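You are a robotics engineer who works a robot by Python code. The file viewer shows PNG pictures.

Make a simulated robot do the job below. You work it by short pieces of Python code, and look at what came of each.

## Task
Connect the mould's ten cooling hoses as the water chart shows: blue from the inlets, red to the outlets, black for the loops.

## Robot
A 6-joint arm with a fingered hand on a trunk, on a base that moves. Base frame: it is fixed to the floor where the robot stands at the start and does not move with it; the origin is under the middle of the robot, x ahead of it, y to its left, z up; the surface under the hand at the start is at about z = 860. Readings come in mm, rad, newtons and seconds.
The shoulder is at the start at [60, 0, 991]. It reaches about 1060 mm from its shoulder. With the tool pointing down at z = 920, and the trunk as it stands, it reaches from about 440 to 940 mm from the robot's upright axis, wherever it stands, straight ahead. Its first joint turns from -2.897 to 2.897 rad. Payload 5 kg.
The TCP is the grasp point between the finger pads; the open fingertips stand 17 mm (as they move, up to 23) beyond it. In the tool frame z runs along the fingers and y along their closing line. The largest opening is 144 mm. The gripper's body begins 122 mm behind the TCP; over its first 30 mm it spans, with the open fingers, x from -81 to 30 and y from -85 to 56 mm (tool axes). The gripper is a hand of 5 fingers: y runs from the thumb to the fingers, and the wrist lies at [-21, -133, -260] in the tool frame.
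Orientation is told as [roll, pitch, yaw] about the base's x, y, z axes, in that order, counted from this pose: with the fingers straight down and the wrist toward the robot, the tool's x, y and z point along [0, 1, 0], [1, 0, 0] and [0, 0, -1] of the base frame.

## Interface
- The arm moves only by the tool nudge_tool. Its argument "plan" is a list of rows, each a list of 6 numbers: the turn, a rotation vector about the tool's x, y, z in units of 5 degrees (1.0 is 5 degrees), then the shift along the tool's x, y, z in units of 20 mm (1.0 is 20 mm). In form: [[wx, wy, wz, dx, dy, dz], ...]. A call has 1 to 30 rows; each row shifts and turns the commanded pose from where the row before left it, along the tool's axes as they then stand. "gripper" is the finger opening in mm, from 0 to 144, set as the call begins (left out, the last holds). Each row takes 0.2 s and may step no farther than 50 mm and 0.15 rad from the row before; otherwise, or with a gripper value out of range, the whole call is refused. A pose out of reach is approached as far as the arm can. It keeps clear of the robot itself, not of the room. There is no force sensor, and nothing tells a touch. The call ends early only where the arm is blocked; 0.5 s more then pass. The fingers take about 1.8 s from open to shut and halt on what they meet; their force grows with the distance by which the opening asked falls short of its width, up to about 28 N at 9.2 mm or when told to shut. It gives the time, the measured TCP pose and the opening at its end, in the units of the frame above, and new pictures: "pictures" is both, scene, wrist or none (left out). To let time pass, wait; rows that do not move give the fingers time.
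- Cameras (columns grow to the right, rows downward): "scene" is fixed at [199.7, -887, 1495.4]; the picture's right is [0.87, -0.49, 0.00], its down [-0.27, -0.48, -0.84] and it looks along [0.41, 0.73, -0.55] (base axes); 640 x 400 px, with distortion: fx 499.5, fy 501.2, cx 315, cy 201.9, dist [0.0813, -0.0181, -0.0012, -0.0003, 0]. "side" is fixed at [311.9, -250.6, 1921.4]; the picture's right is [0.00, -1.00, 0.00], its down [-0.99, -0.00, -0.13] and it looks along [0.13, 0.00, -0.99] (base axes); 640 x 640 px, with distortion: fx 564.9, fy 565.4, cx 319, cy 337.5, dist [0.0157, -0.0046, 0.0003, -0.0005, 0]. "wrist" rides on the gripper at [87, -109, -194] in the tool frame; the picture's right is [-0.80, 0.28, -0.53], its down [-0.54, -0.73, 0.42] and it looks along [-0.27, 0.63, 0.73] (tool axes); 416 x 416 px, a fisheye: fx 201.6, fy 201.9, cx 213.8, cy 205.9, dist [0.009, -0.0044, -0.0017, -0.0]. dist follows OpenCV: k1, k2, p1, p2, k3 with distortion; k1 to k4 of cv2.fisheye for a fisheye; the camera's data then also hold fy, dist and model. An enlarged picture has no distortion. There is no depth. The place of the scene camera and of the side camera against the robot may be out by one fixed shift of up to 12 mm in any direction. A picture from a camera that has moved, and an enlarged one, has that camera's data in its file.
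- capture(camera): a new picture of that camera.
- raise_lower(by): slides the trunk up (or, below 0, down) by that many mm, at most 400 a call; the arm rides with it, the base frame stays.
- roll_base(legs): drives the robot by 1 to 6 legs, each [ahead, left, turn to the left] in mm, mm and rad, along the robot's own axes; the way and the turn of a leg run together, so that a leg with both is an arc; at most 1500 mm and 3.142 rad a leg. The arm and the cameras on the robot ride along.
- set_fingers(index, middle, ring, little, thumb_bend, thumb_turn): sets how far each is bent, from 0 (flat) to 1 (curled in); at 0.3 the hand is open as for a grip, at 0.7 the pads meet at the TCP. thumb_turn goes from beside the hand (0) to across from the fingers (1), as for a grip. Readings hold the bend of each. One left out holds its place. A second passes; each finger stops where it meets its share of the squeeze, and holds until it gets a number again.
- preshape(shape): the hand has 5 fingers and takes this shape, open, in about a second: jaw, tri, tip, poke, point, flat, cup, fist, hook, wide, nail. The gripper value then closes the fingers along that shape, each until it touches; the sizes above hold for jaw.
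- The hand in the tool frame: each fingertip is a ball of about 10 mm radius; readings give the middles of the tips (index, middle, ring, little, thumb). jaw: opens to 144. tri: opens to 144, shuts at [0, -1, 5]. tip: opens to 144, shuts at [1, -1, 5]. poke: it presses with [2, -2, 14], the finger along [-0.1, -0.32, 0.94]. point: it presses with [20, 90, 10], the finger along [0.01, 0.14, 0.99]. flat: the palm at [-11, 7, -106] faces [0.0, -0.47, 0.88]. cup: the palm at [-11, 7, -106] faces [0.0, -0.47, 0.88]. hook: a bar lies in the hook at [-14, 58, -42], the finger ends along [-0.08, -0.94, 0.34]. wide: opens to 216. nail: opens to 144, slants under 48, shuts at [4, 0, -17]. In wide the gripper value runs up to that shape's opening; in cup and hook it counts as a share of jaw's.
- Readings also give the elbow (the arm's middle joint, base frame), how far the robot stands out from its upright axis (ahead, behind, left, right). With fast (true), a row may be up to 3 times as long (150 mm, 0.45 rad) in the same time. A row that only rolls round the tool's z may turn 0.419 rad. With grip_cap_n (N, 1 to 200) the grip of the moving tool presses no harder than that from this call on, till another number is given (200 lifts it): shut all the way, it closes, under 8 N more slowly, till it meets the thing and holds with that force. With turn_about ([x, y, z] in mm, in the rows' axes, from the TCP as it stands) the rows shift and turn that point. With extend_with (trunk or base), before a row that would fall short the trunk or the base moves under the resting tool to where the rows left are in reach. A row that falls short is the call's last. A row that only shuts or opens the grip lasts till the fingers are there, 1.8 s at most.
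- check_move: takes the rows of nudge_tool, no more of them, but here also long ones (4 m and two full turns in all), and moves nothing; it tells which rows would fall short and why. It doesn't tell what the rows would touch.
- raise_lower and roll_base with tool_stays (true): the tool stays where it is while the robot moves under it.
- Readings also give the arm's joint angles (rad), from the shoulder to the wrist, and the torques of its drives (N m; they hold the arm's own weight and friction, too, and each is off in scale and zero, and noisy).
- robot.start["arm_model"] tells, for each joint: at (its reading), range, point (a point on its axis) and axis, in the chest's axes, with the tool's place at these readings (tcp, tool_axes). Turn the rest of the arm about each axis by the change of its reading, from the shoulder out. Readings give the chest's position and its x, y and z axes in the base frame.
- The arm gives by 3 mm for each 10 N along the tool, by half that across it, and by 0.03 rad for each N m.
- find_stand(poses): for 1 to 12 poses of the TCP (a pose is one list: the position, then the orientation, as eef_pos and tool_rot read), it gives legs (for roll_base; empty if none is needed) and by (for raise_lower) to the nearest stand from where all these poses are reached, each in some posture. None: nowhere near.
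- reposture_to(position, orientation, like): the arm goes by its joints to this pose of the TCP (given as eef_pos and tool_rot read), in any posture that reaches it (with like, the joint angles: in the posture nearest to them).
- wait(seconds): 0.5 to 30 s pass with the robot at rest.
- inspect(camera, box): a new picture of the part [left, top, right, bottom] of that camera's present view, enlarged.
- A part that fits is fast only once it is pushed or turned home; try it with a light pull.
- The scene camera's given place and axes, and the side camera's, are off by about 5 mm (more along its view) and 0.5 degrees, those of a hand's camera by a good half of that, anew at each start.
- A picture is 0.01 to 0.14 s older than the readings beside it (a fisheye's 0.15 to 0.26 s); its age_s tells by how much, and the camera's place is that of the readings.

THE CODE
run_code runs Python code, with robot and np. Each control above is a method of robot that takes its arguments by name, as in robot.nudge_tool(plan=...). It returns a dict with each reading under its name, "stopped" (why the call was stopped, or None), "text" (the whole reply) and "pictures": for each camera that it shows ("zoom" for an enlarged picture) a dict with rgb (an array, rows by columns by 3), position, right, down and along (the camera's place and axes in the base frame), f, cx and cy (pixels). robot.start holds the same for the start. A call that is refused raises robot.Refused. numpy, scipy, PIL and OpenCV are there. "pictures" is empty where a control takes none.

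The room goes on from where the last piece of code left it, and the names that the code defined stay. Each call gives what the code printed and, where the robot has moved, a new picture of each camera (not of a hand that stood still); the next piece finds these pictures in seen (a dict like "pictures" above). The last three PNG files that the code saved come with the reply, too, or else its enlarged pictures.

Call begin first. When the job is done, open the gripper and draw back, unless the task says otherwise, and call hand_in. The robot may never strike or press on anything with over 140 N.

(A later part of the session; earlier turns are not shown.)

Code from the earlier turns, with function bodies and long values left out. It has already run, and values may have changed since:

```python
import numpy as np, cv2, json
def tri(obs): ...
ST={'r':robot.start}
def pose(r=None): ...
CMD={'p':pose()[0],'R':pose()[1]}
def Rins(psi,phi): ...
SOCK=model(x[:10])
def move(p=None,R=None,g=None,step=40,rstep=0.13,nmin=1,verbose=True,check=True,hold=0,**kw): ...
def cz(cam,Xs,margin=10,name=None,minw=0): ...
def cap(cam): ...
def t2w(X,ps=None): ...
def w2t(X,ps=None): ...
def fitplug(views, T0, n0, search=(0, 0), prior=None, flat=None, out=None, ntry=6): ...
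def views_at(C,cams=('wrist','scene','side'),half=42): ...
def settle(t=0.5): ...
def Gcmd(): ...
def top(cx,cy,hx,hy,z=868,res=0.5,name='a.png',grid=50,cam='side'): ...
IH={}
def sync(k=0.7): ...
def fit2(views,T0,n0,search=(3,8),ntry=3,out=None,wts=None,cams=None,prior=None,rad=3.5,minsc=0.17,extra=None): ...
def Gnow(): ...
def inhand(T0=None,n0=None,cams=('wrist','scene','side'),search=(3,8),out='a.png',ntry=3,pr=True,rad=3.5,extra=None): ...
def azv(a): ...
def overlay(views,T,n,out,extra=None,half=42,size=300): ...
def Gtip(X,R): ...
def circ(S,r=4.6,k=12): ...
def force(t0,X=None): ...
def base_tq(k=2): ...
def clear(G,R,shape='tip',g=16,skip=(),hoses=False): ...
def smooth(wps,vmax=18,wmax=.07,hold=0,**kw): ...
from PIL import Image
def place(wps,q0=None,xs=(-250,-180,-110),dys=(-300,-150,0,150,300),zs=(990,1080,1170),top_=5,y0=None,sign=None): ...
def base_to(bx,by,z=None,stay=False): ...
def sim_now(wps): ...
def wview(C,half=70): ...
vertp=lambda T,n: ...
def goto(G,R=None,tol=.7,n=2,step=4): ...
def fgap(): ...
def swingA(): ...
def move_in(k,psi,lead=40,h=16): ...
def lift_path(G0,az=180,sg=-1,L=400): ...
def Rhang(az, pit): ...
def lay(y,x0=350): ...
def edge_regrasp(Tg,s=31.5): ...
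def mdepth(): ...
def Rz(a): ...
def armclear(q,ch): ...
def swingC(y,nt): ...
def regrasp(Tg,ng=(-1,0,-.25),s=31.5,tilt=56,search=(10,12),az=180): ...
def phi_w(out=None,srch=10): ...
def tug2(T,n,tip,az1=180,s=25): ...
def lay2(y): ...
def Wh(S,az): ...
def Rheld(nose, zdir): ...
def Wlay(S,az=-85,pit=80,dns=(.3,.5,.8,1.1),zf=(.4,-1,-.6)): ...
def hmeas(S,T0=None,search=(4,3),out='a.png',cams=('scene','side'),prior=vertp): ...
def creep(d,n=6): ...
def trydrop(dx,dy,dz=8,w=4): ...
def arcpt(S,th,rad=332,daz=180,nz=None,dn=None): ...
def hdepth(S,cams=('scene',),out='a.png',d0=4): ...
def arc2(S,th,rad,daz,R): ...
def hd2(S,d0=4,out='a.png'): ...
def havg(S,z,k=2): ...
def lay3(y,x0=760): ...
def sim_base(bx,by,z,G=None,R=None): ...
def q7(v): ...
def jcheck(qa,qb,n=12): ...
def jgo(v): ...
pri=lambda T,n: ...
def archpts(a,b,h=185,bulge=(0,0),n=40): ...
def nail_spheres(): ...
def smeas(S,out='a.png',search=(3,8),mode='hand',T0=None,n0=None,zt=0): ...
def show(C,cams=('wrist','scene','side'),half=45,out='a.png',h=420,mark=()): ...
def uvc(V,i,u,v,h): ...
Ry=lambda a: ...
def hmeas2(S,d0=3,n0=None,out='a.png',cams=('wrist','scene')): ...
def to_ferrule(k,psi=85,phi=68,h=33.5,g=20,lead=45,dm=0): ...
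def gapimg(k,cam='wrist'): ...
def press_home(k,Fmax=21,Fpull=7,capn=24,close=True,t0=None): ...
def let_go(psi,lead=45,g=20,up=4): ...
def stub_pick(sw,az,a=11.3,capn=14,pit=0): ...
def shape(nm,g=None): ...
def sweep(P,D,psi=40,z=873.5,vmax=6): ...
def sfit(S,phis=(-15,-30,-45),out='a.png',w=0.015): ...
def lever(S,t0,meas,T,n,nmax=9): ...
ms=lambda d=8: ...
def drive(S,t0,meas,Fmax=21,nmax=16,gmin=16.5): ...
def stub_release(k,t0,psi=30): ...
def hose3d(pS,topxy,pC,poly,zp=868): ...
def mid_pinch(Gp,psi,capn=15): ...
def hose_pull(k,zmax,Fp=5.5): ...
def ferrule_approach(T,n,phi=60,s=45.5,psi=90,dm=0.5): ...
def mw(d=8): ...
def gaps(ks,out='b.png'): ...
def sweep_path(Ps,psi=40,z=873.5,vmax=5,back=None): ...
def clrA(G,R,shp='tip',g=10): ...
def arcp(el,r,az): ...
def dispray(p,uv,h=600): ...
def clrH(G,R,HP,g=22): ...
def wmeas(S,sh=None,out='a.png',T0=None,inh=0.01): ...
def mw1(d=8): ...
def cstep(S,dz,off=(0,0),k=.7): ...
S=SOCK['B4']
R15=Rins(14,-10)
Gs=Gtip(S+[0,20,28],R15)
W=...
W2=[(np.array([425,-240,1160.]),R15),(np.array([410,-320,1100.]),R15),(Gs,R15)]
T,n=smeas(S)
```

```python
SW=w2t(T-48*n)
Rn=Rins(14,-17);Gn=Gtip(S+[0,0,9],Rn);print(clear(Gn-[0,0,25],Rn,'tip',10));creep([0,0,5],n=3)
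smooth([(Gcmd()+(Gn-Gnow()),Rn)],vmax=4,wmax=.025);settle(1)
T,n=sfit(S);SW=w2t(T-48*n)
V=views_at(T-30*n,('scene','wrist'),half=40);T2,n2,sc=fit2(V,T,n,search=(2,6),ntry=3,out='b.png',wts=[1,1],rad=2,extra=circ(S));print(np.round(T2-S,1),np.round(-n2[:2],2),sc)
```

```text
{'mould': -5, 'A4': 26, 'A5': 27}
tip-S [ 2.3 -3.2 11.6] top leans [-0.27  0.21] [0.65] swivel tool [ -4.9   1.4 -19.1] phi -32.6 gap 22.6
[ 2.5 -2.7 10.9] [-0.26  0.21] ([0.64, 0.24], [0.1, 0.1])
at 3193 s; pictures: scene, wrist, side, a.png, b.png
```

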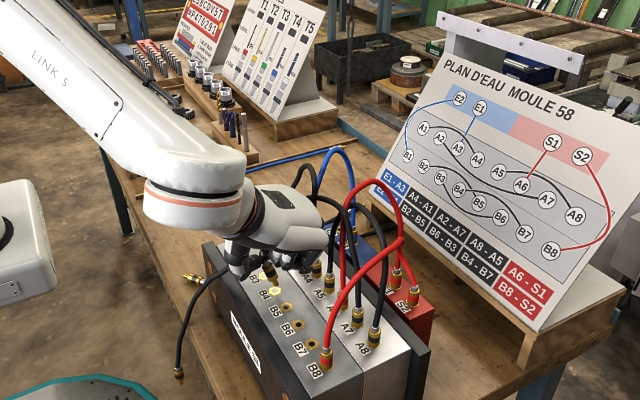

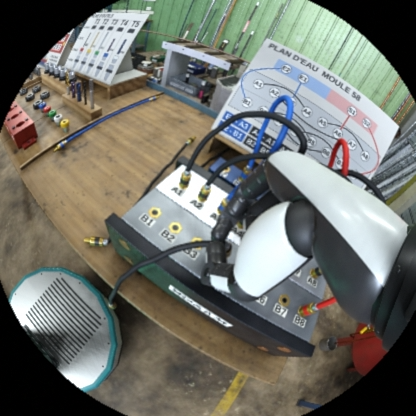

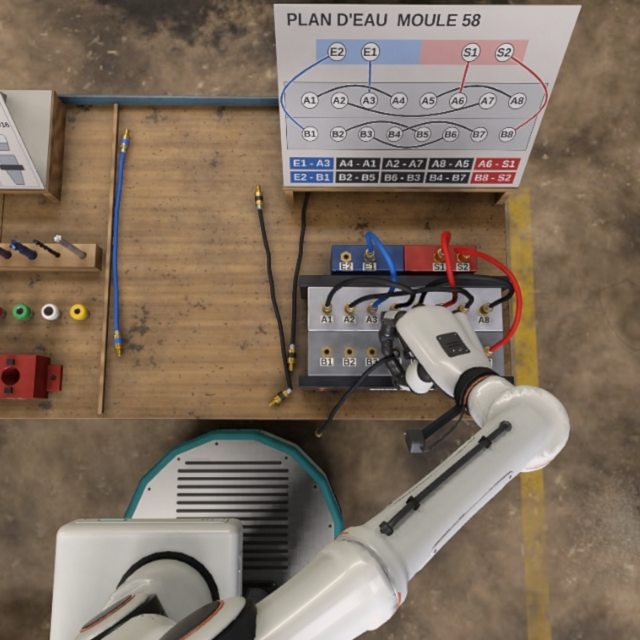

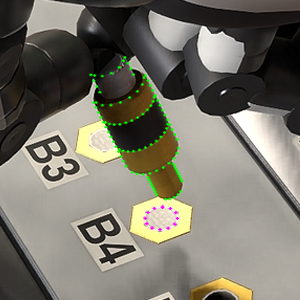

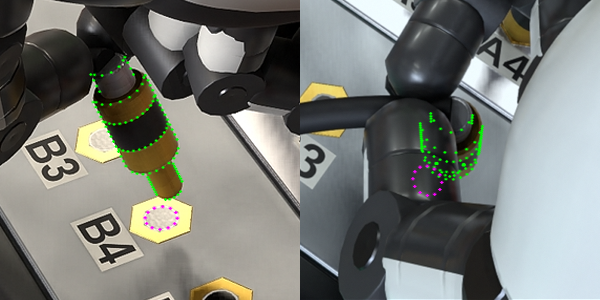

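```python
T=(T+T2)/2
creep(S+[0,0,3]-T,n=6);settle(.8);T,n=smeas(S)
creep(S+[0,0,1.8]-T,n=3);settle(.8);T,n=smeas(S)
V=show(S+[0,0,14],cams=('scene',),half=30,h=500,out='b.png');print(Gnow()-S)
```

```text
tip-S [-0.2 -0.3  3.3] top leans [-0.26  0.21] [0.64] swivel tool [ -5.4   1.6 -19.2] phi -32.5 gap 22.6
tip-S [0.  1.  1.1] top leans [-0.26  0.2 ] [0.64] swivel tool [ -5.9   1.6 -19. ] phi -32.0 gap 22.6
[-16.98  20.12  46.12]
at 3197 s; pictures: scene, wrist, side, a.png, b.png
```

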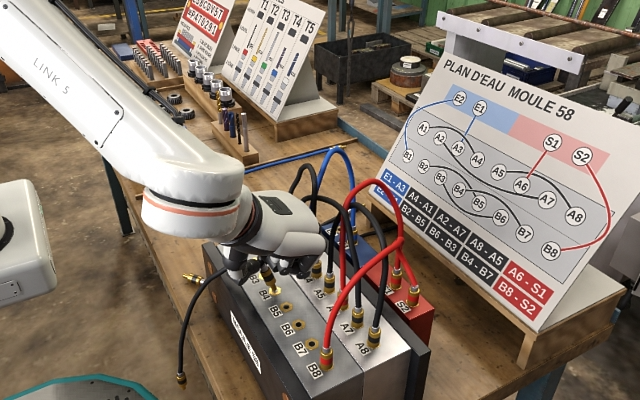

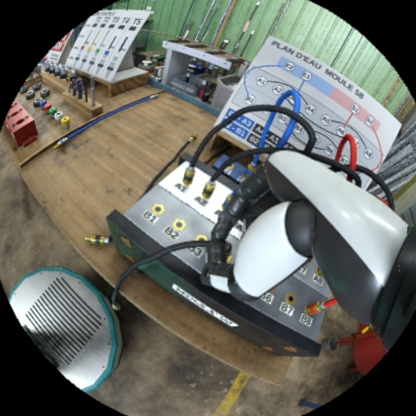

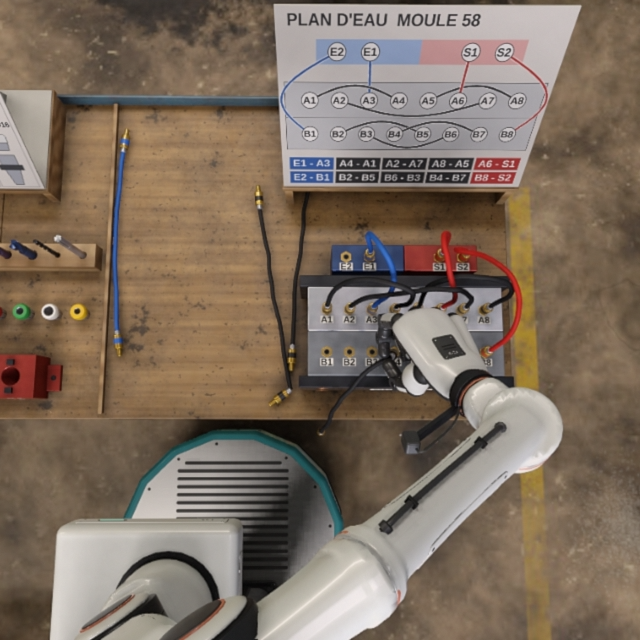

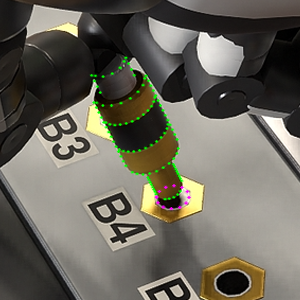

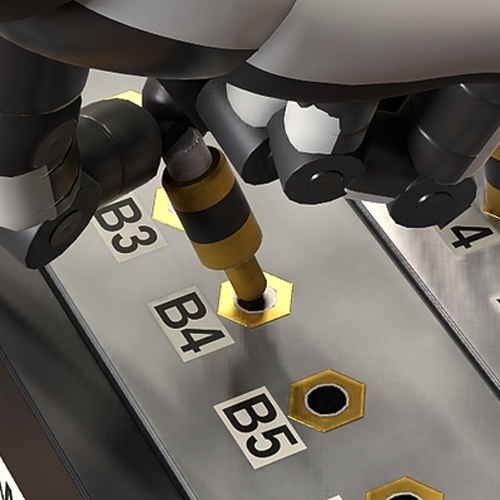

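```python
t0=base_tq()
creep([.8,-1.4,-4.0],n=4);settle(.6);print(np.round(force(t0),1))
T,n=smeas(S,mode='hole',search=(3,8),T0=S+[0,0,-3])
V=show(S+[0,0,14],cams=('scene',),half=30,h=500,out='b.png');print(Gnow()-S)
```

```text
[-0.3  0.8  0.7]
tip-S [ 0.2 -0.1 -2.5] top leans [-0.23  0.2 ] [0.64] swivel tool [ -3.7   1.5 -18.5] phi -31.8 gap 22.2
[-15.6   17.45  42.78]
at 3200 s; pictures: scene, wrist, side, a.png, b.png
```

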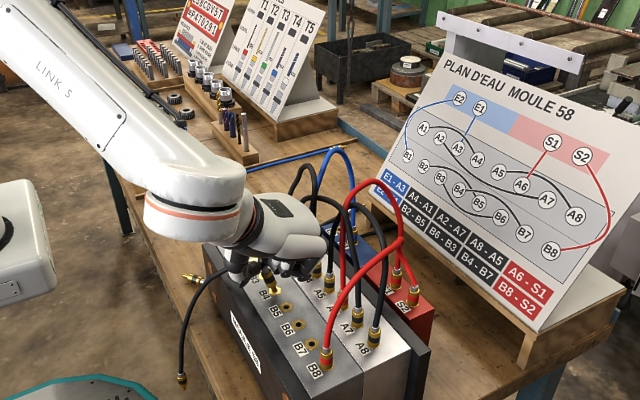

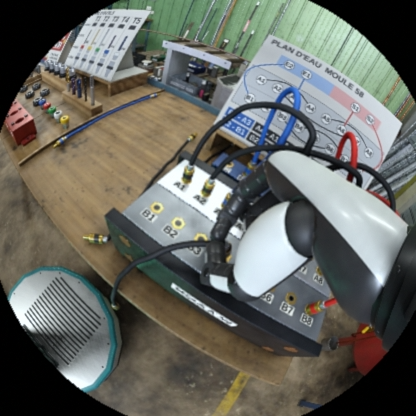

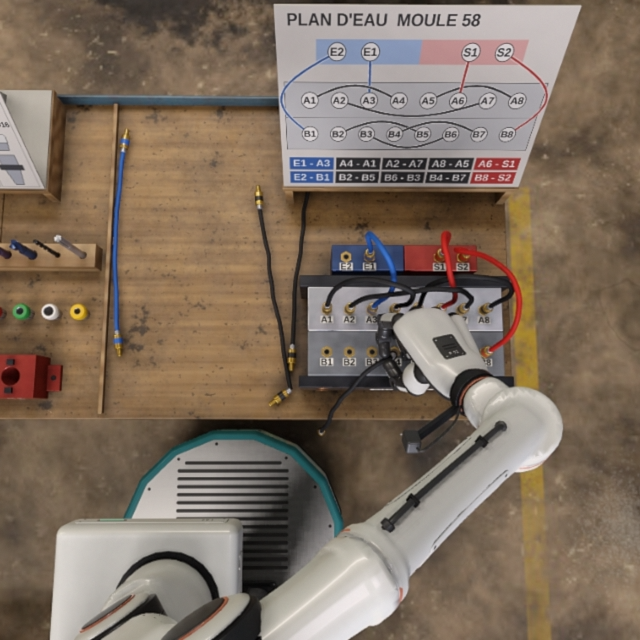

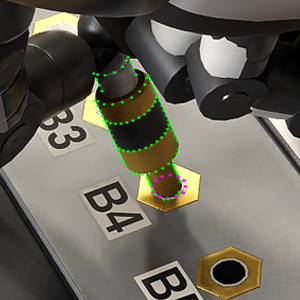

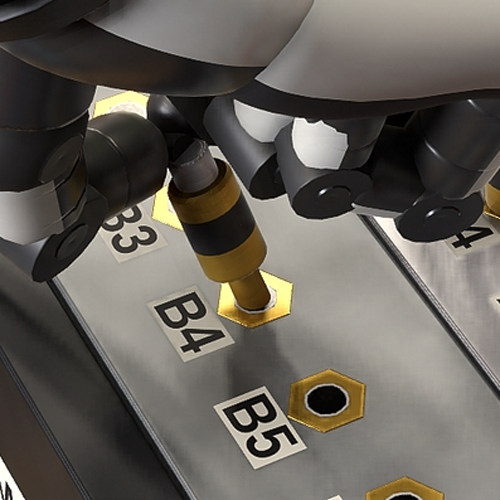

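```python
T,n=lever(S,t0,lambda:smeas(S,mode='hole',search=(3,8),T0=S+[0,0,-4]),T,n)
V=show(S+[0,0,14],cams=('wrist','scene'),half=35,h=450,out='b.png');print(Gnow()-S)
```

```text
F [-0.9  1.1  3.9] G [-13.8  16.9  42.4] tip-S [ 0.1 -0.1 -2.4] top leans [-0.17  0.15] [0.63] swivel tool [ -2.7   1.2 -21. ] phi -27.5 gap 21.8
F [-0.9  1.4  4.4] G [-10.4  13.6  41.5] tip-S [ 0.1 -0.  -2.9] top leans [-0.1   0.04] [0.61] swivel tool [ -3.8   0.6 -22.7] phi -20.6 gap 21.8
F [-0.6  1.1  3.2] G [-5.5 12.6 40.3] tip-S [ 0.1 -0.1 -5.8] top leans [-0.02  0.02] [0.56] swivel tool [ -4.2  -0.  -21.4] phi -18.4 gap 21.8
F [-0.6  0.8  3.7] G [-4.6 10.9 38.7] tip-S [ 0.   0.  -6.1] top leans [ 0.   -0.01] [0.53] swivel tool [ -3.3   0.  -22.6] phi -16.6 gap 21.8
F [-0.5  0.6  5.1] G [-4.5 11.1 38.3] tip-S [ 0. -0. -6.] top leans [0. 0.] [0.52] swivel tool [ -3.   -0.  -22.9] phi -16.9 gap 21.8
F [-0.6  1.2  6.8] G [-4.2 12.  38.3] tip-S [-0.1 -0.1 -6.8] top leans [0.02 0.01] [0.52] swivel tool [ -3.8   0.1 -22.4] phi -17.2 gap 21.8
F [-0.9  1.6  8.7] G [-6.4  9.7 37.1] tip-S [-0.1  0.2 -7.6] top leans [ 0.02 -0.03] [0.48] swivel tool [ -3.5   2.5 -22.6] phi -15.1 gap 21.8
[-6.41  9.67 37.11]
at 3211 s; pictures: scene, wrist, side, a.png, b.png
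```

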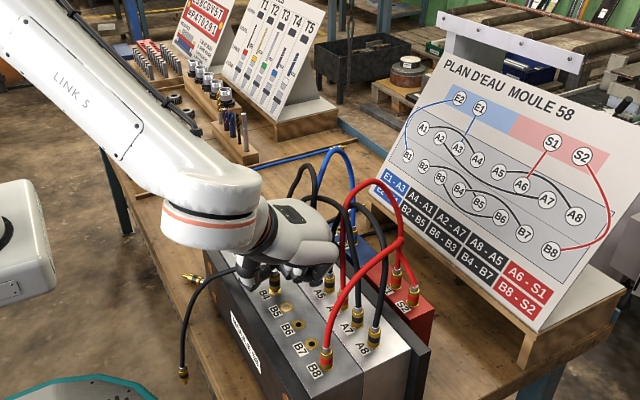

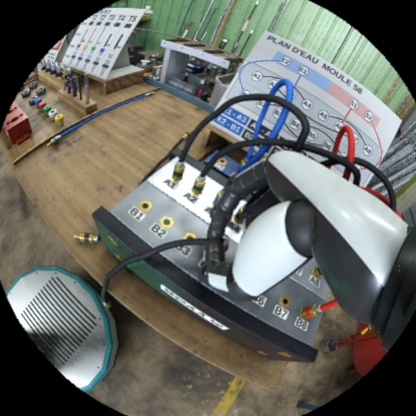

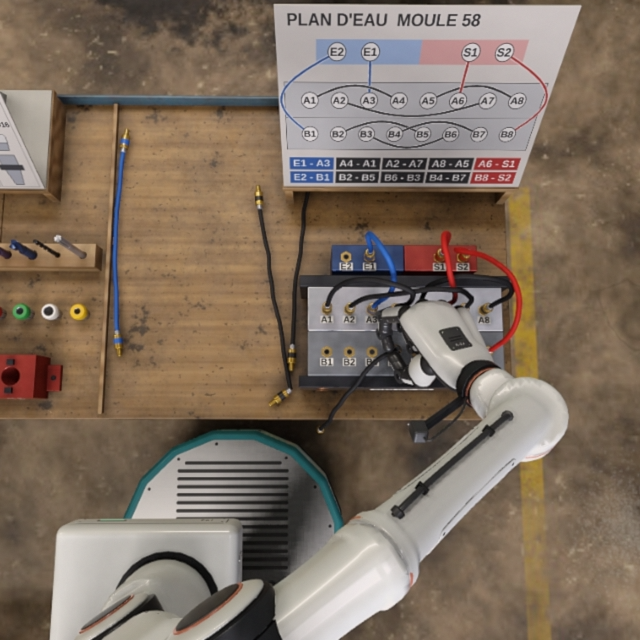

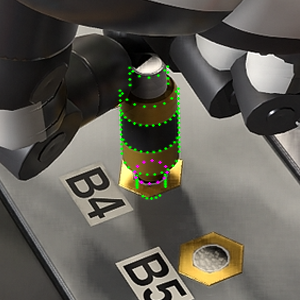

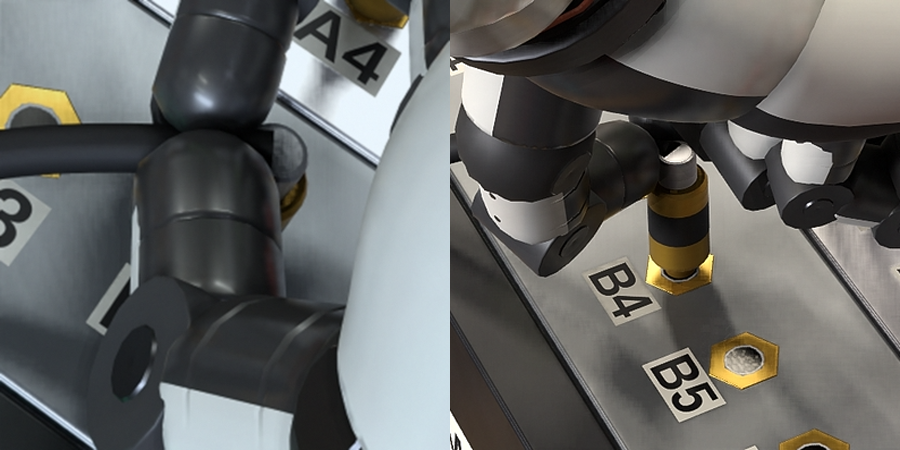

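```python
def ms(d=8):
    V=views_at(S+[0,0,14],('scene',),half=36);best=None
    pri=lambda T,n:0.3*np.sum((T-(T[2]-S[2]+2)/n[2]*n-S)[:2]**2)+8*(n[0]**2+n[1]**2)
    for dd in (7,10,14):
        T,n,sc=fitplug(V,S+[0,0,-dd],np.array([0,0,-1.]),prior=pri)
        if best is None or sc[0]>best[2][0]: best=(T,n,sc)
    T,n,sc=best;overlay(V,T,n,'a.png',circ(S));Rm=pose()[1];IH['n']=n@Rm;IH['T']=w2t(T);IH['sc']=sc
    print('tip-S',np.round(T-S,1),'leans',np.round(-n[:2],2),sc,'gap %.1f'%fgap());return T,n
creep([.8,.5,0],n=2)
T,n=drive(S,t0,ms,nmax=12)
V=show(S+[0,0,14],cams=('wrist','scene'),half=35,h=450,out='b.png');print(Gnow()-S)
```

```text
F [-1.6  1.  10.2] G [-3.5 10.8 36. ] tip-S [-0.1  0.  -7.9] leans [ 0.02 -0.01] [0.47] gap 21.8
F [-0.4  0.8 12.2] G [-5.5 10.5 34. ] tip-S [-0.1  0.1 -8.1] leans [ 0.02 -0.02] [0.47] gap 21.8
F [-1.7  2.6 11.8] G [-2.9  9.  33.3] tip-S [ -0.2   0.3 -11.6] leans [ 0.04 -0.04] [0.42] gap 22.8
F [-2.8  3.1 12.8] G [-3.6  9.9 30.1] tip-S [ -0.5   0.1 -13.7] leans [ 0.05 -0.01] [0.41] gap 22.8
F [-3.1  4.2 15.6] G [-3.4  9.5 29.3] tip-S [ -0.3   0.1 -14.4] leans [ 0.04 -0.01] [0.42] gap 23.1
F [-3.7  5.  19.6] G [-4.1  9.4 28.6] tip-S [ -0.4   0.  -14.5] leans [ 0.04 -0.01] [0.42] gap 23.1
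[-4.09  9.41 28.64]
at 3222 s; pictures: scene, wrist, side, a.png, b.png
```

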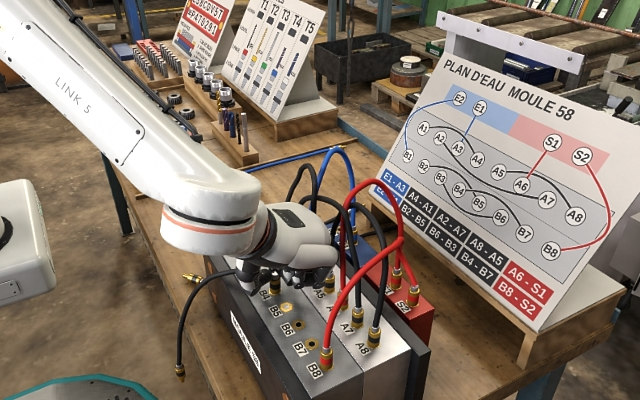

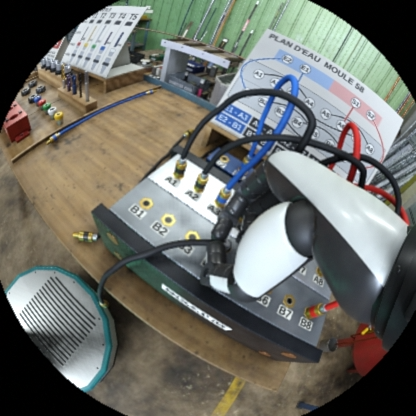

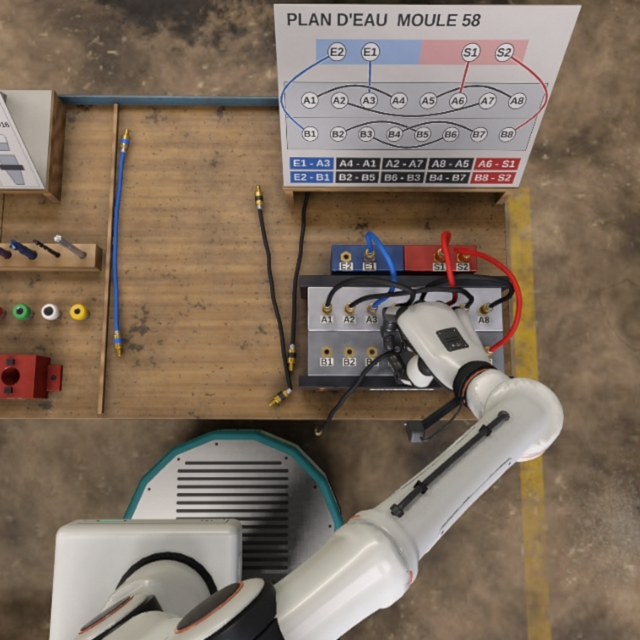

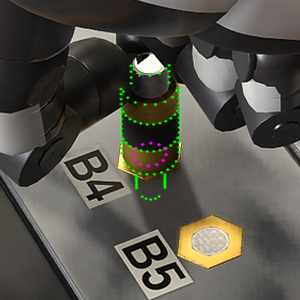

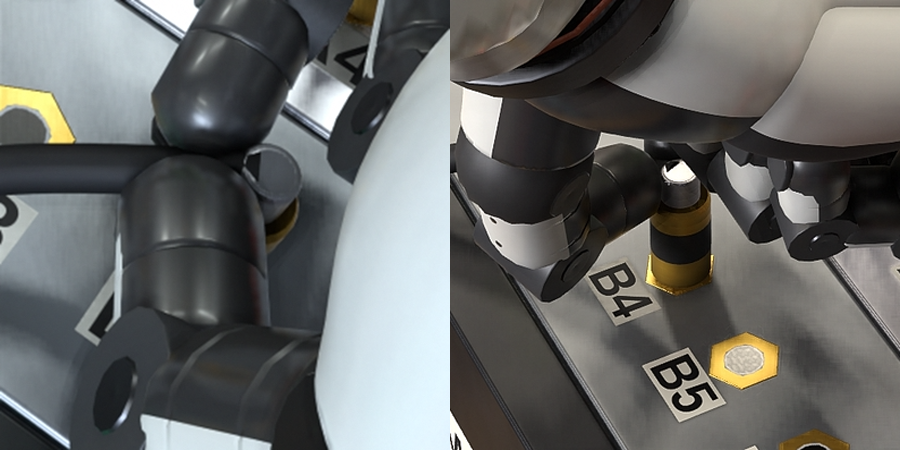

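```python
stub_release('B4',t0,psi=18)
W=[(np.array([330,-380,1170.]),Rins(45,10))];assert sim_now(W);smooth(W,vmax=22);shape('tip',27)
base_to(-255,150,1175)
pC=cz('scene',[[250,-230,740],[430,-400,1020],[250,-300,980]],10,name='b.png')
pS=top(340,-300,110,130,z=860,res=.4)
```

```text
sim margin 0.58 s6 1.28 [ 0.98  0.18  1.78 -2.08 -1.28  1.9 ]
sim margin 0.53 s6 1.42 [ 1.12  0.13  1.7  -1.95 -1.71  1.56]
base [-251.8, 149.8, 0.004] None [1.126, 0.136, 0.0, 1.702, -1.944, -1.716, 1.557]
chest [-250.8, 148.6, 1176.7] G [ 130.48 -223.36 1185.55] q [ 1.13  0.14  1.7  -1.94 -1.72  1.56]
at 3239 s; pictures: scene, wrist, side, b.png, a.png
```

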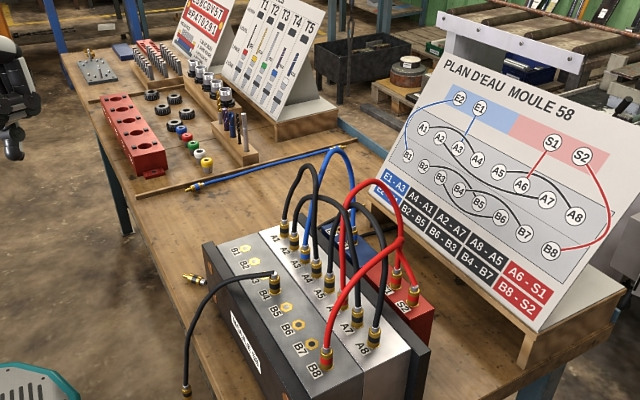

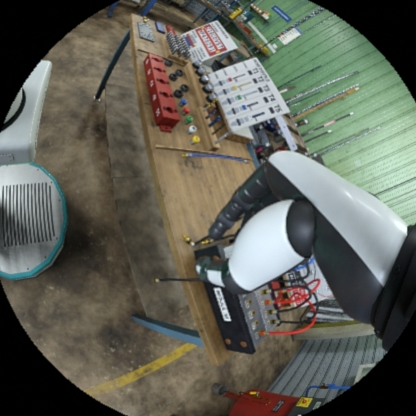

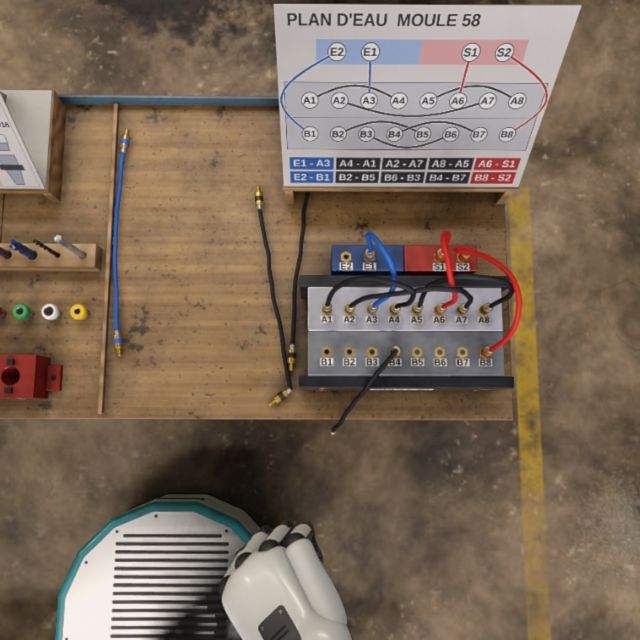

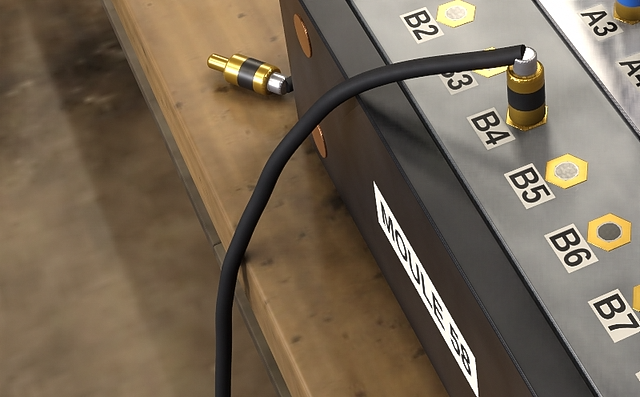

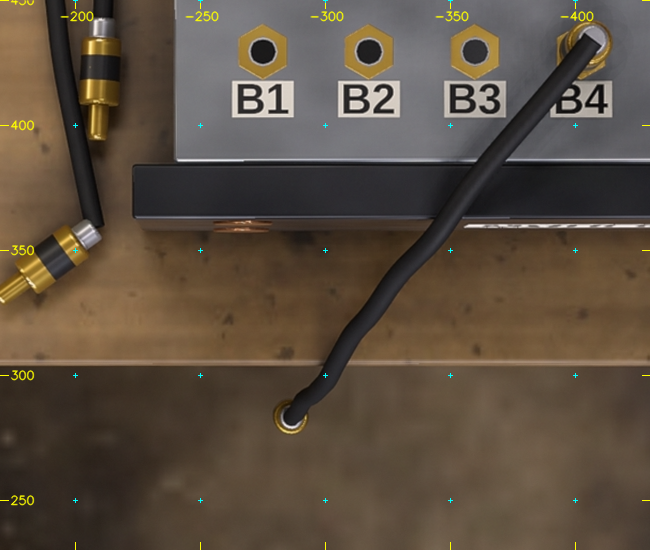

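```python
ps=cap('side');pc=cap('scene');C,e=tri([(ps,(333.3,432)),(pc,(187,391))]);print(C,e)
Gt=C+[0,0,21]
Wv=[(np.array([150,-230,950.]),Rins(70,40)),(Gt+[-75,60,25],Rins(65,55)),(Gt+[-75,-15,25],Rins(100,55)),(Gt+azv(175)*35+[0,0,8],Rins(85,61)),(Gt,Rins(85,61)),(Gt+[-30,0,200],Rins(85,61))]
print([clear(*w,'tip',27) for w in Wv]);print(sim_now(Wv))
res=place(Wv,xs=(-260,),dys=(250,350,450),zs=(900,990,1080,1175),top_=6)
```

```text
[ 277.11 -292.81  718.01] [1.5, 1.5]
[{'table': 158, 'mould': 188, 'B4': 287}, {'table': 94, 'mould': 154, 'B4': 293}, {'table': 99, 'mould': 168, 'B4': 262}, {'table': 74, 'mould': 135, 'B4': 254}, {'table': 40, 'mould': 103, 'B4': 232}, {'table': 83, 'mould': 95, 'B4': 168}]
sim margin 0.53 s6 1.26 [ 1.21  0.87  1.57 -1.5  -1.72 -0.04]
True
  0.48 base(-260,220,990) m0.48 s6 1.39 [ 1.27  0.35  1.66 -1.71 -1.76  0.68] [ 1.24  0.76  1.24 -1.38 -2.03  0.49]
  0.46 base(-260,120,1175) m0.46 s6 1.23 [ 1.21  0.43  2.1  -1.72 -1.33  0.1 ] [ 1.18  0.82  1.66 -1.49 -1.67 -0.1 ]
  0.42 base(-260,220,900) m0.42 s6 1.46 [ 1.27  0.29  1.53 -1.63 -1.94  0.93] [ 1.24  0.69  1.13 -1.29 -2.15  0.72]
  0.41 base(-260,120,1080) m0.41 s6 1.28 [ 1.21  0.24  2.07 -1.74 -1.47  0.36] [ 1.18  0.64  1.69 -1.47 -1.76  0.08]
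  0.37 base(-260,120,990) m0.37 s6 1.31 [ 1.21  0.1   1.99 -1.73 -1.64  0.61] [ 1.18  0.5   1.66 -1.44 -1.86  0.29]
  0.37 base(-260,120,900) m0.37 s6 1.36 [ 1.21  0.02  1.85 -1.67 -1.81  0.86] [ 1.18  0.4   1.57 -1.38 -1.98  0.51]
at 3239 s; pictures: none, as the robot has not moved
```

```python
def tail_fit(C,psi=85,phi=55,pre=None):
    Gt=C+[0,0,21];m=azv(psi+90);y=azv(psi)
    Wv=([pre] if pre is not None else [])+[(Gt+m*70+y*62+[0,0,38],Rins(psi-20,phi)),(Gt+m*70-y*8+[0,0,38],Rins(psi+12,phi))]
    assert sim_now(Wv);smooth(Wv[:-1],vmax=28,wmax=.08);settle(1);v1=wview(C,50);smooth(Wv[-1:],vmax=25,wmax=.08);settle(.5);v2=wview(C,50)
    T,n,sc=fit2([v1,v2],C-[0,0,24],[0,0,-1],search=(8,4),ntry=4,out='a.png',prior=vertp,wts=[1,1]);print('wrist only',T,n,sc);return T,n
T,n=tail_fit(C,pre=Wv[0])
```

```text
sim margin 0.53 s6 1.25 [ 1.23  1.27  1.2  -1.7  -1.8  -0.04]
wrist only [ 278.22 -288.15  682.94] [ 0.  0. -1.] ([0.5, 0.53], [0.5, 0.5])
at 3249 s; pictures: scene, wrist, side, a.png
```

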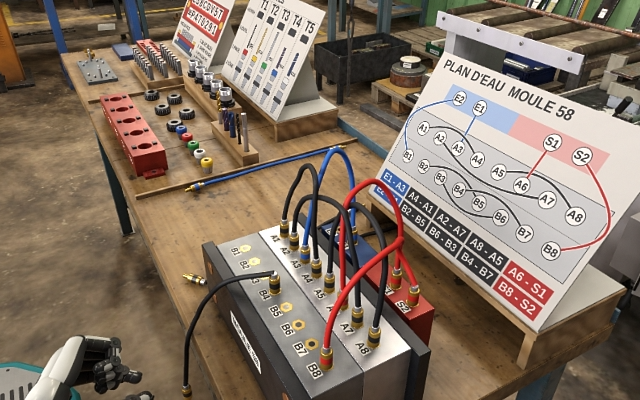

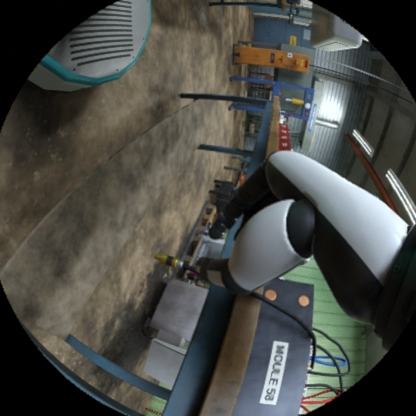

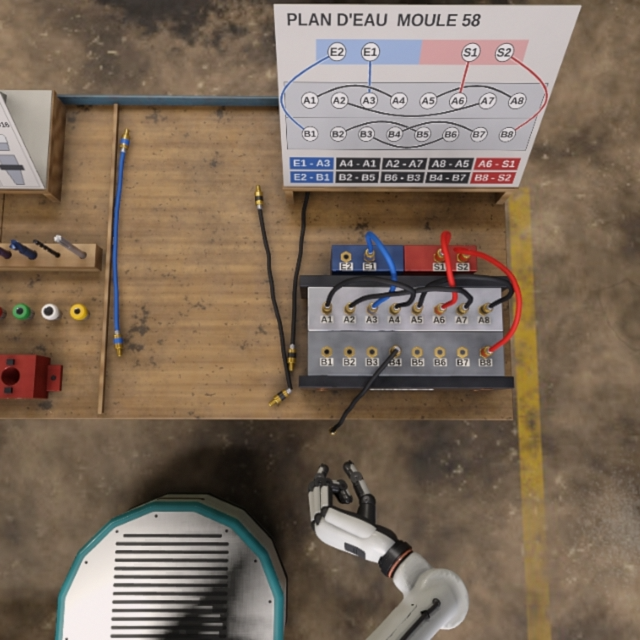

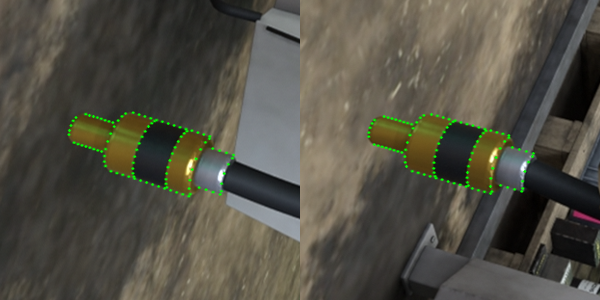

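```python
def fer_app(T,n,phi=62,psi=85,s=45.5):
    R=Rins(psi,phi);m=azv(psi+90);G=T-s*n+R[:,1]*.8-m*.5
    W=[(G+m*35+[0,0,8],R)];assert sim_now(W+[(G,R)]);smooth(W,vmax=20,wmax=.08,gripper=22,grip_cap_n=200);settle();sync(.6);t0=base_tq()
    goto(G+m*7+[0,0,2],R,tol=.9,n=1,step=6);e=goto(G,R,tol=.8,n=2,step=2.5);settle(.8);print('err',e,np.round(force(t0,Gnow()),1))
    V=views_at(T-26*n,('wrist',),half=36)
    T1,n1,sc=fitplug(V,T,n,search=(3,4),ntry=3,prior=lambda T_,n_:vertp(T_,n_)+0.004*np.sum((T_-T)**2),out='b.png');print(T1-T,n1,sc)
    IH['T']=w2t(T1);IH['n']=n1@pose()[1];e=(T1-s*n1-Gnow())@pose()[1];print('ferrule-G in tool',e);return T1,n1,e
T1,n1,e=fer_app(T,n)
f=ST['r']['fingertips'];V=show(Gnow()+[0,0,-8],cams=('wrist','side'),half=32,h=420,mark=[t2w(f[0]),t2w(f[4]),T1-45.5*n])
```

```text
sim margin 0.68 s6 1.60 [ 1.16  1.38  1.23 -1.47 -1.6  -0.25]
err [ 1.66 -1.64  1.18] [-0.2  0.7 -0.3]
[ 0.87 -0.86 -0.52] [-0.01  0.   -1.  ] [0.59]
ferrule-G in tool [-1.82 -2.95  2.02]
at 3256 s; pictures: scene, wrist, side, b.png, a.png
```

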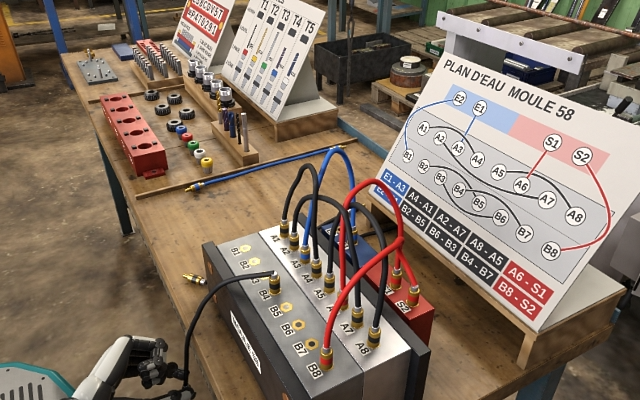

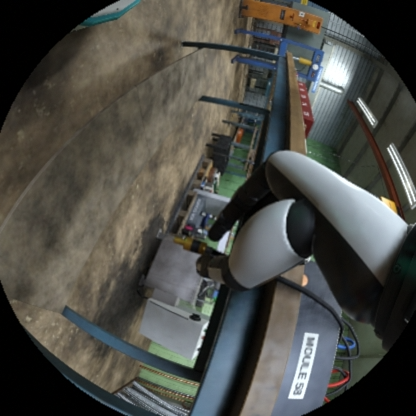

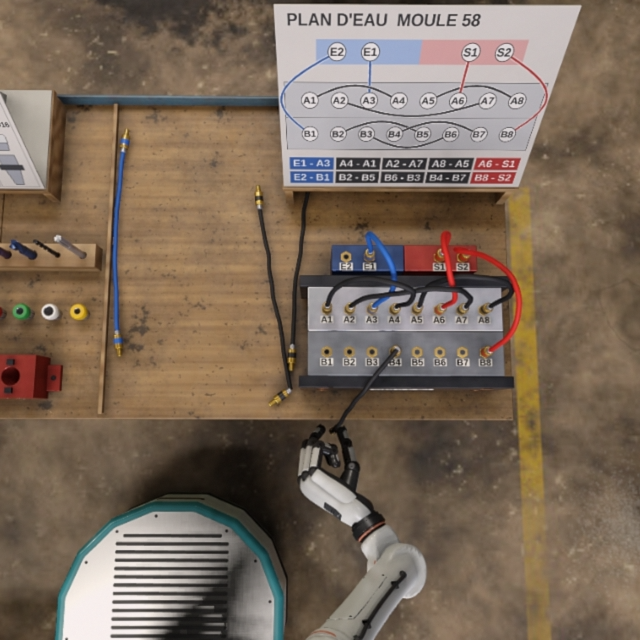

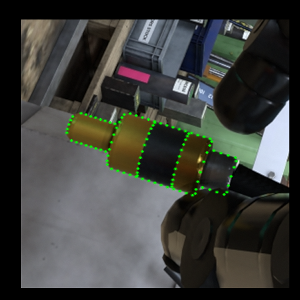

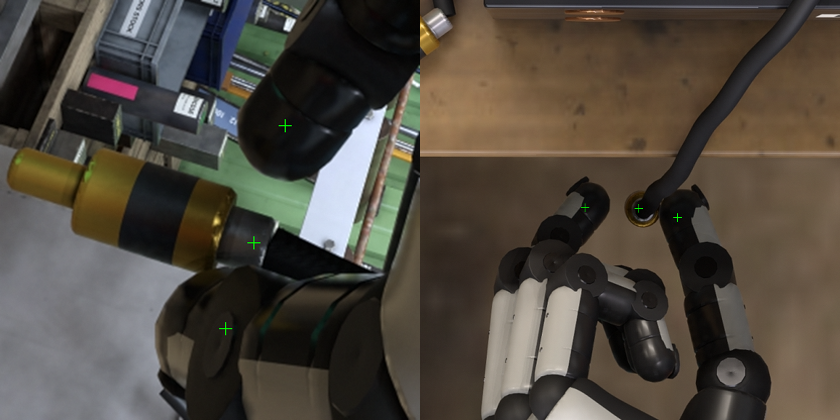

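```python
def fer_fix(T,n,s=45.5,k=2):
    for i in range(k+1):
        V=views_at(T-26*n,('wrist',),half=36);T1,n1,sc=fitplug(V,T,n,search=(2,3),ntry=2,prior=lambda T_,n_:vertp(T_,n_)+0.004*np.sum((T_-T)**2),out='b.png')
        e=(T1-s*n1-Gnow())@pose()[1]-[0,-.8,-.3];print('off',e,sc)
        if np.hypot(e[0],e[2])<1.1 and abs(e[1])<1.8 or i==k: break
        creep(pose()[1]@e*.85,n=3);settle(.8)
    IH['T']=w2t(T1);IH['n']=n1@pose()[1]
def fer_close():
    move(g=0,verbose=False,hold=3,grip_cap_n=6);move(g=0,verbose=False,hold=2,grip_cap_n=20);print('gap',fgap())
creep(pose()[1]@np.array([-1.6,-1.8,2.0]),n=3);settle(.8);fer_fix(T1,n1,k=1);fer_close()
R=CMD['R'];G=Gcmd()
W=[(G+[-25,0,35],None),(np.array([225,-310,880.]),None),(np.array([225,-340,1000.]),None)];assert sim_now(W);smooth(W,vmax=10,wmax=.05);settle(.8);print(fgap())
T,n=inhand(cams=('wrist','side'),search=(3,8))
```

```text
off [-2.21  1.81  0.84] [0.6]
off [ 1.78 -0.34 -0.74] [0.61]
gap 24.12343259156955
sim margin 0.80 s6 1.62 [ 1.27  0.84  1.44 -1.47 -1.88  0.14]
14.956269588369956
tip [ 221.77 -352.05  950.95] n [-0.02 -0.26 -0.97] ([0.09, 0.21], [0.0, 0.0]) | tool T [ 42.78 -13.12  25.95] n [ 0.85 -0.26  0.46] phi 61.5 s 52.0 off [ 1.21  0.59 -1.9 ] w 0.0
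at 3270 s; pictures: scene, wrist, side, b.png, a.png
```

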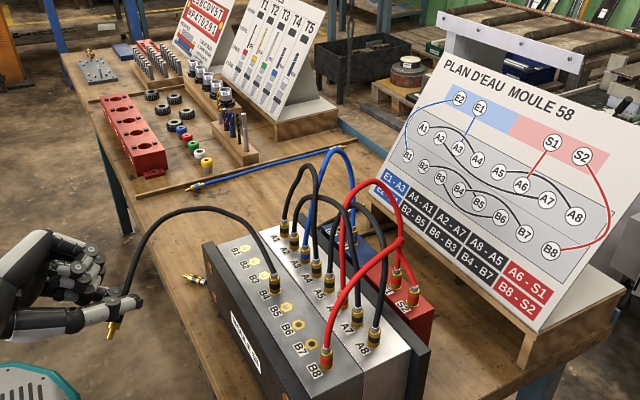

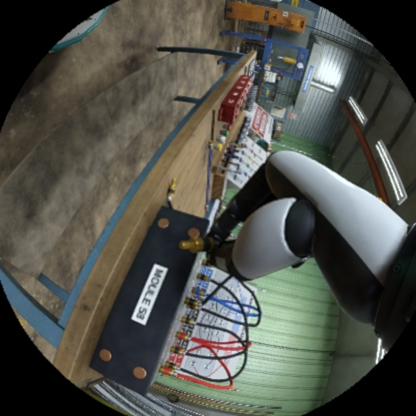

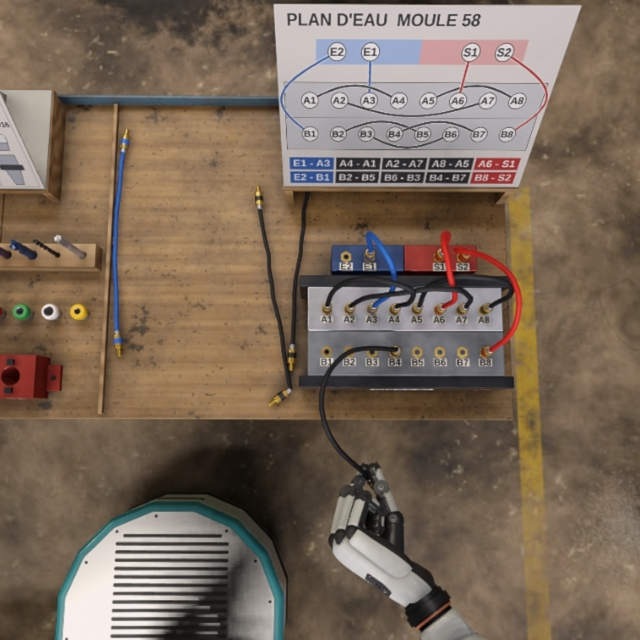

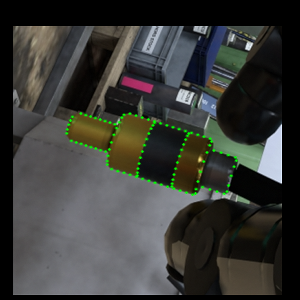

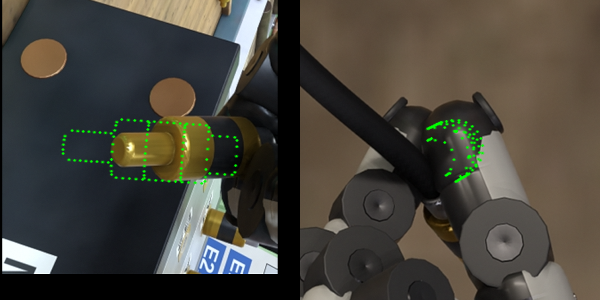

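```python
W=[(np.array([250,-390,1100.]),Rins(85,62)),(np.array([310,-405,1200.]),Rins(85,66))];print(sim_now(W+[(np.array([350,-400,1260.]),Rins(85,70))]))
smooth(W,vmax=10,wmax=.05);settle(.8);print(fgap())
V=show(S+[-20,0,130],cams=('scene','side'),half=170,h=550,out='b.png')
```

```text
sim margin 0.35 s6 1.97 [ 1.15  0.93  0.7  -1.12 -2.13  0.84]
True
14.566399692442879
at 3277 s; pictures: scene, wrist, side, b.png
```

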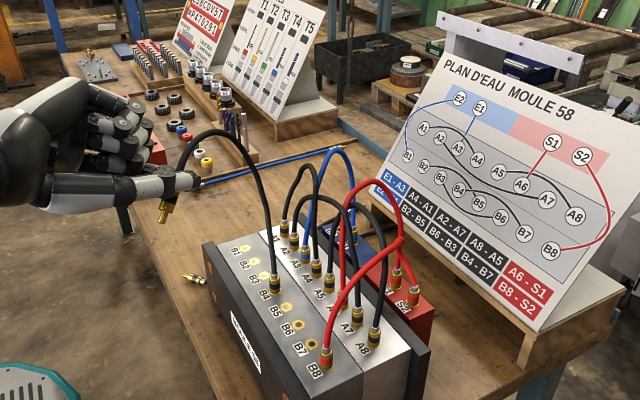

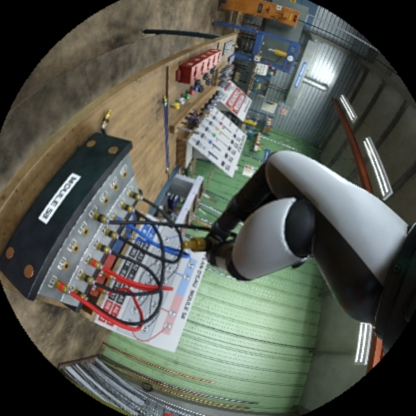

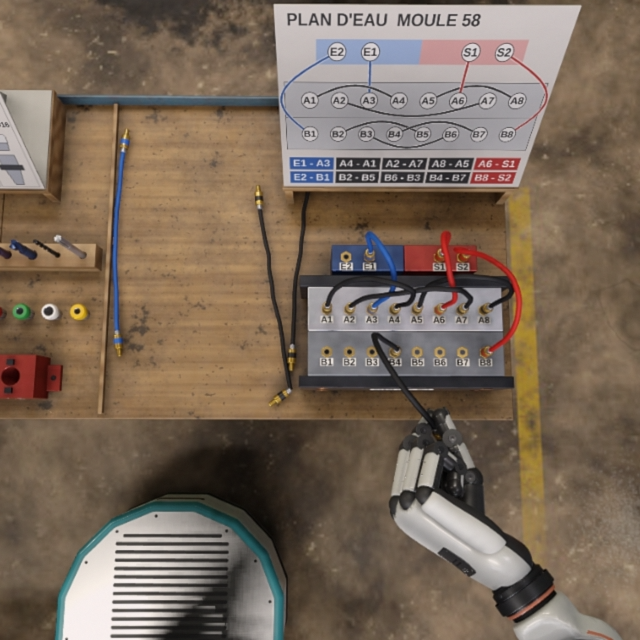

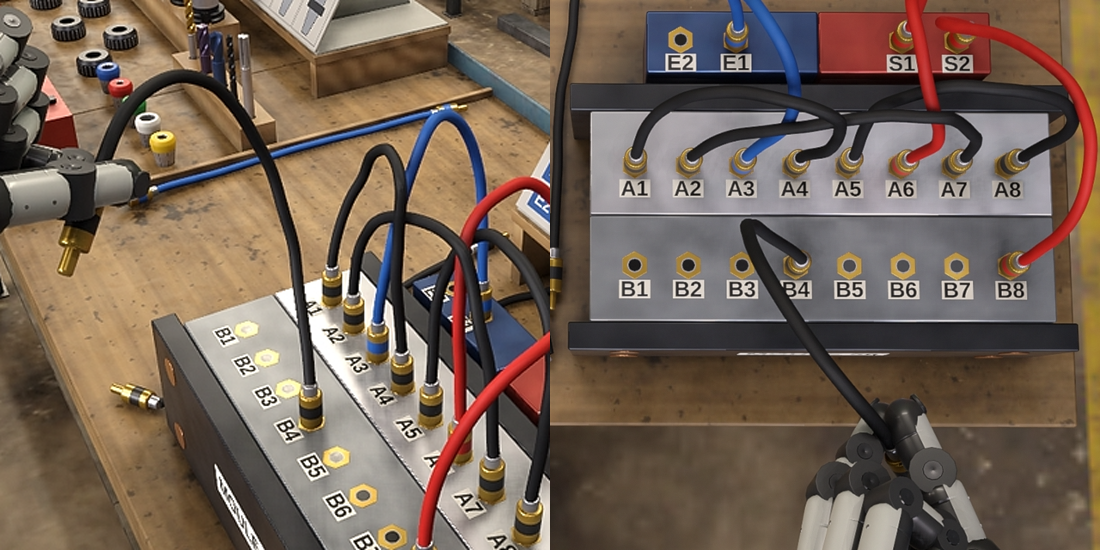

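```python
W=[(np.array([305,-440,1225.]),Rins(88,66)),(np.array([300,-475,1235.]),Rins(92,66))];assert sim_now(W)
smooth(W,vmax=8,wmax=.05);settle(.8);print(fgap())
V=show(S+[-10,0,70],cams=('scene','side','wrist'),half=90,h=450,out='b.png')
```

```text
sim margin -1.00 s6 0.00 [ 1.22  1.32  0.03 -0.87 -2.5   1.35]
Traceback (most recent call last):
  File "code402", line 1, in <module>
    W=[(np.array([305,-440,1225.]),Rins(88,66)),(np.array([300,-475,1235.]),Rins(92,66))];assert sim_now(W)
                                                                                                 ~~~~~~~^^^
AssertionError
at 3277 s; pictures: none, as the robot has not moved
```

```python
assert sim_base(-240,-30,1175);base_to(-240,-30,1175,stay=True)
assert sim_now(W)
smooth(W,vmax=8,wmax=.05);settle(.8);print(fgap())
V=show(S+[-10,0,70],cams=('scene','side','wrist'),half=90,h=450,out='b.png')
```

```text
base sim margin 0.49 s6 1.85 [ 1.1   0.38  1.7  -1.34 -1.85  0.32]
base [-240.5, -31.5, -0.014] None [1.089, 0.372, 0.0, 1.7, -1.344, -1.843, 0.33]
chest [-241.1, -30.7, 1175.6] G [ 310.48 -403.09 1201.6 ] q [ 1.09  0.37  1.7  -1.34 -1.84  0.33]
sim margin 0.67 s6 2.00 [ 1.16  0.6   1.26 -1.22 -2.19  0.64]
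13.737903770226373
at 3286 s; pictures: scene, wrist, side, b.png
```

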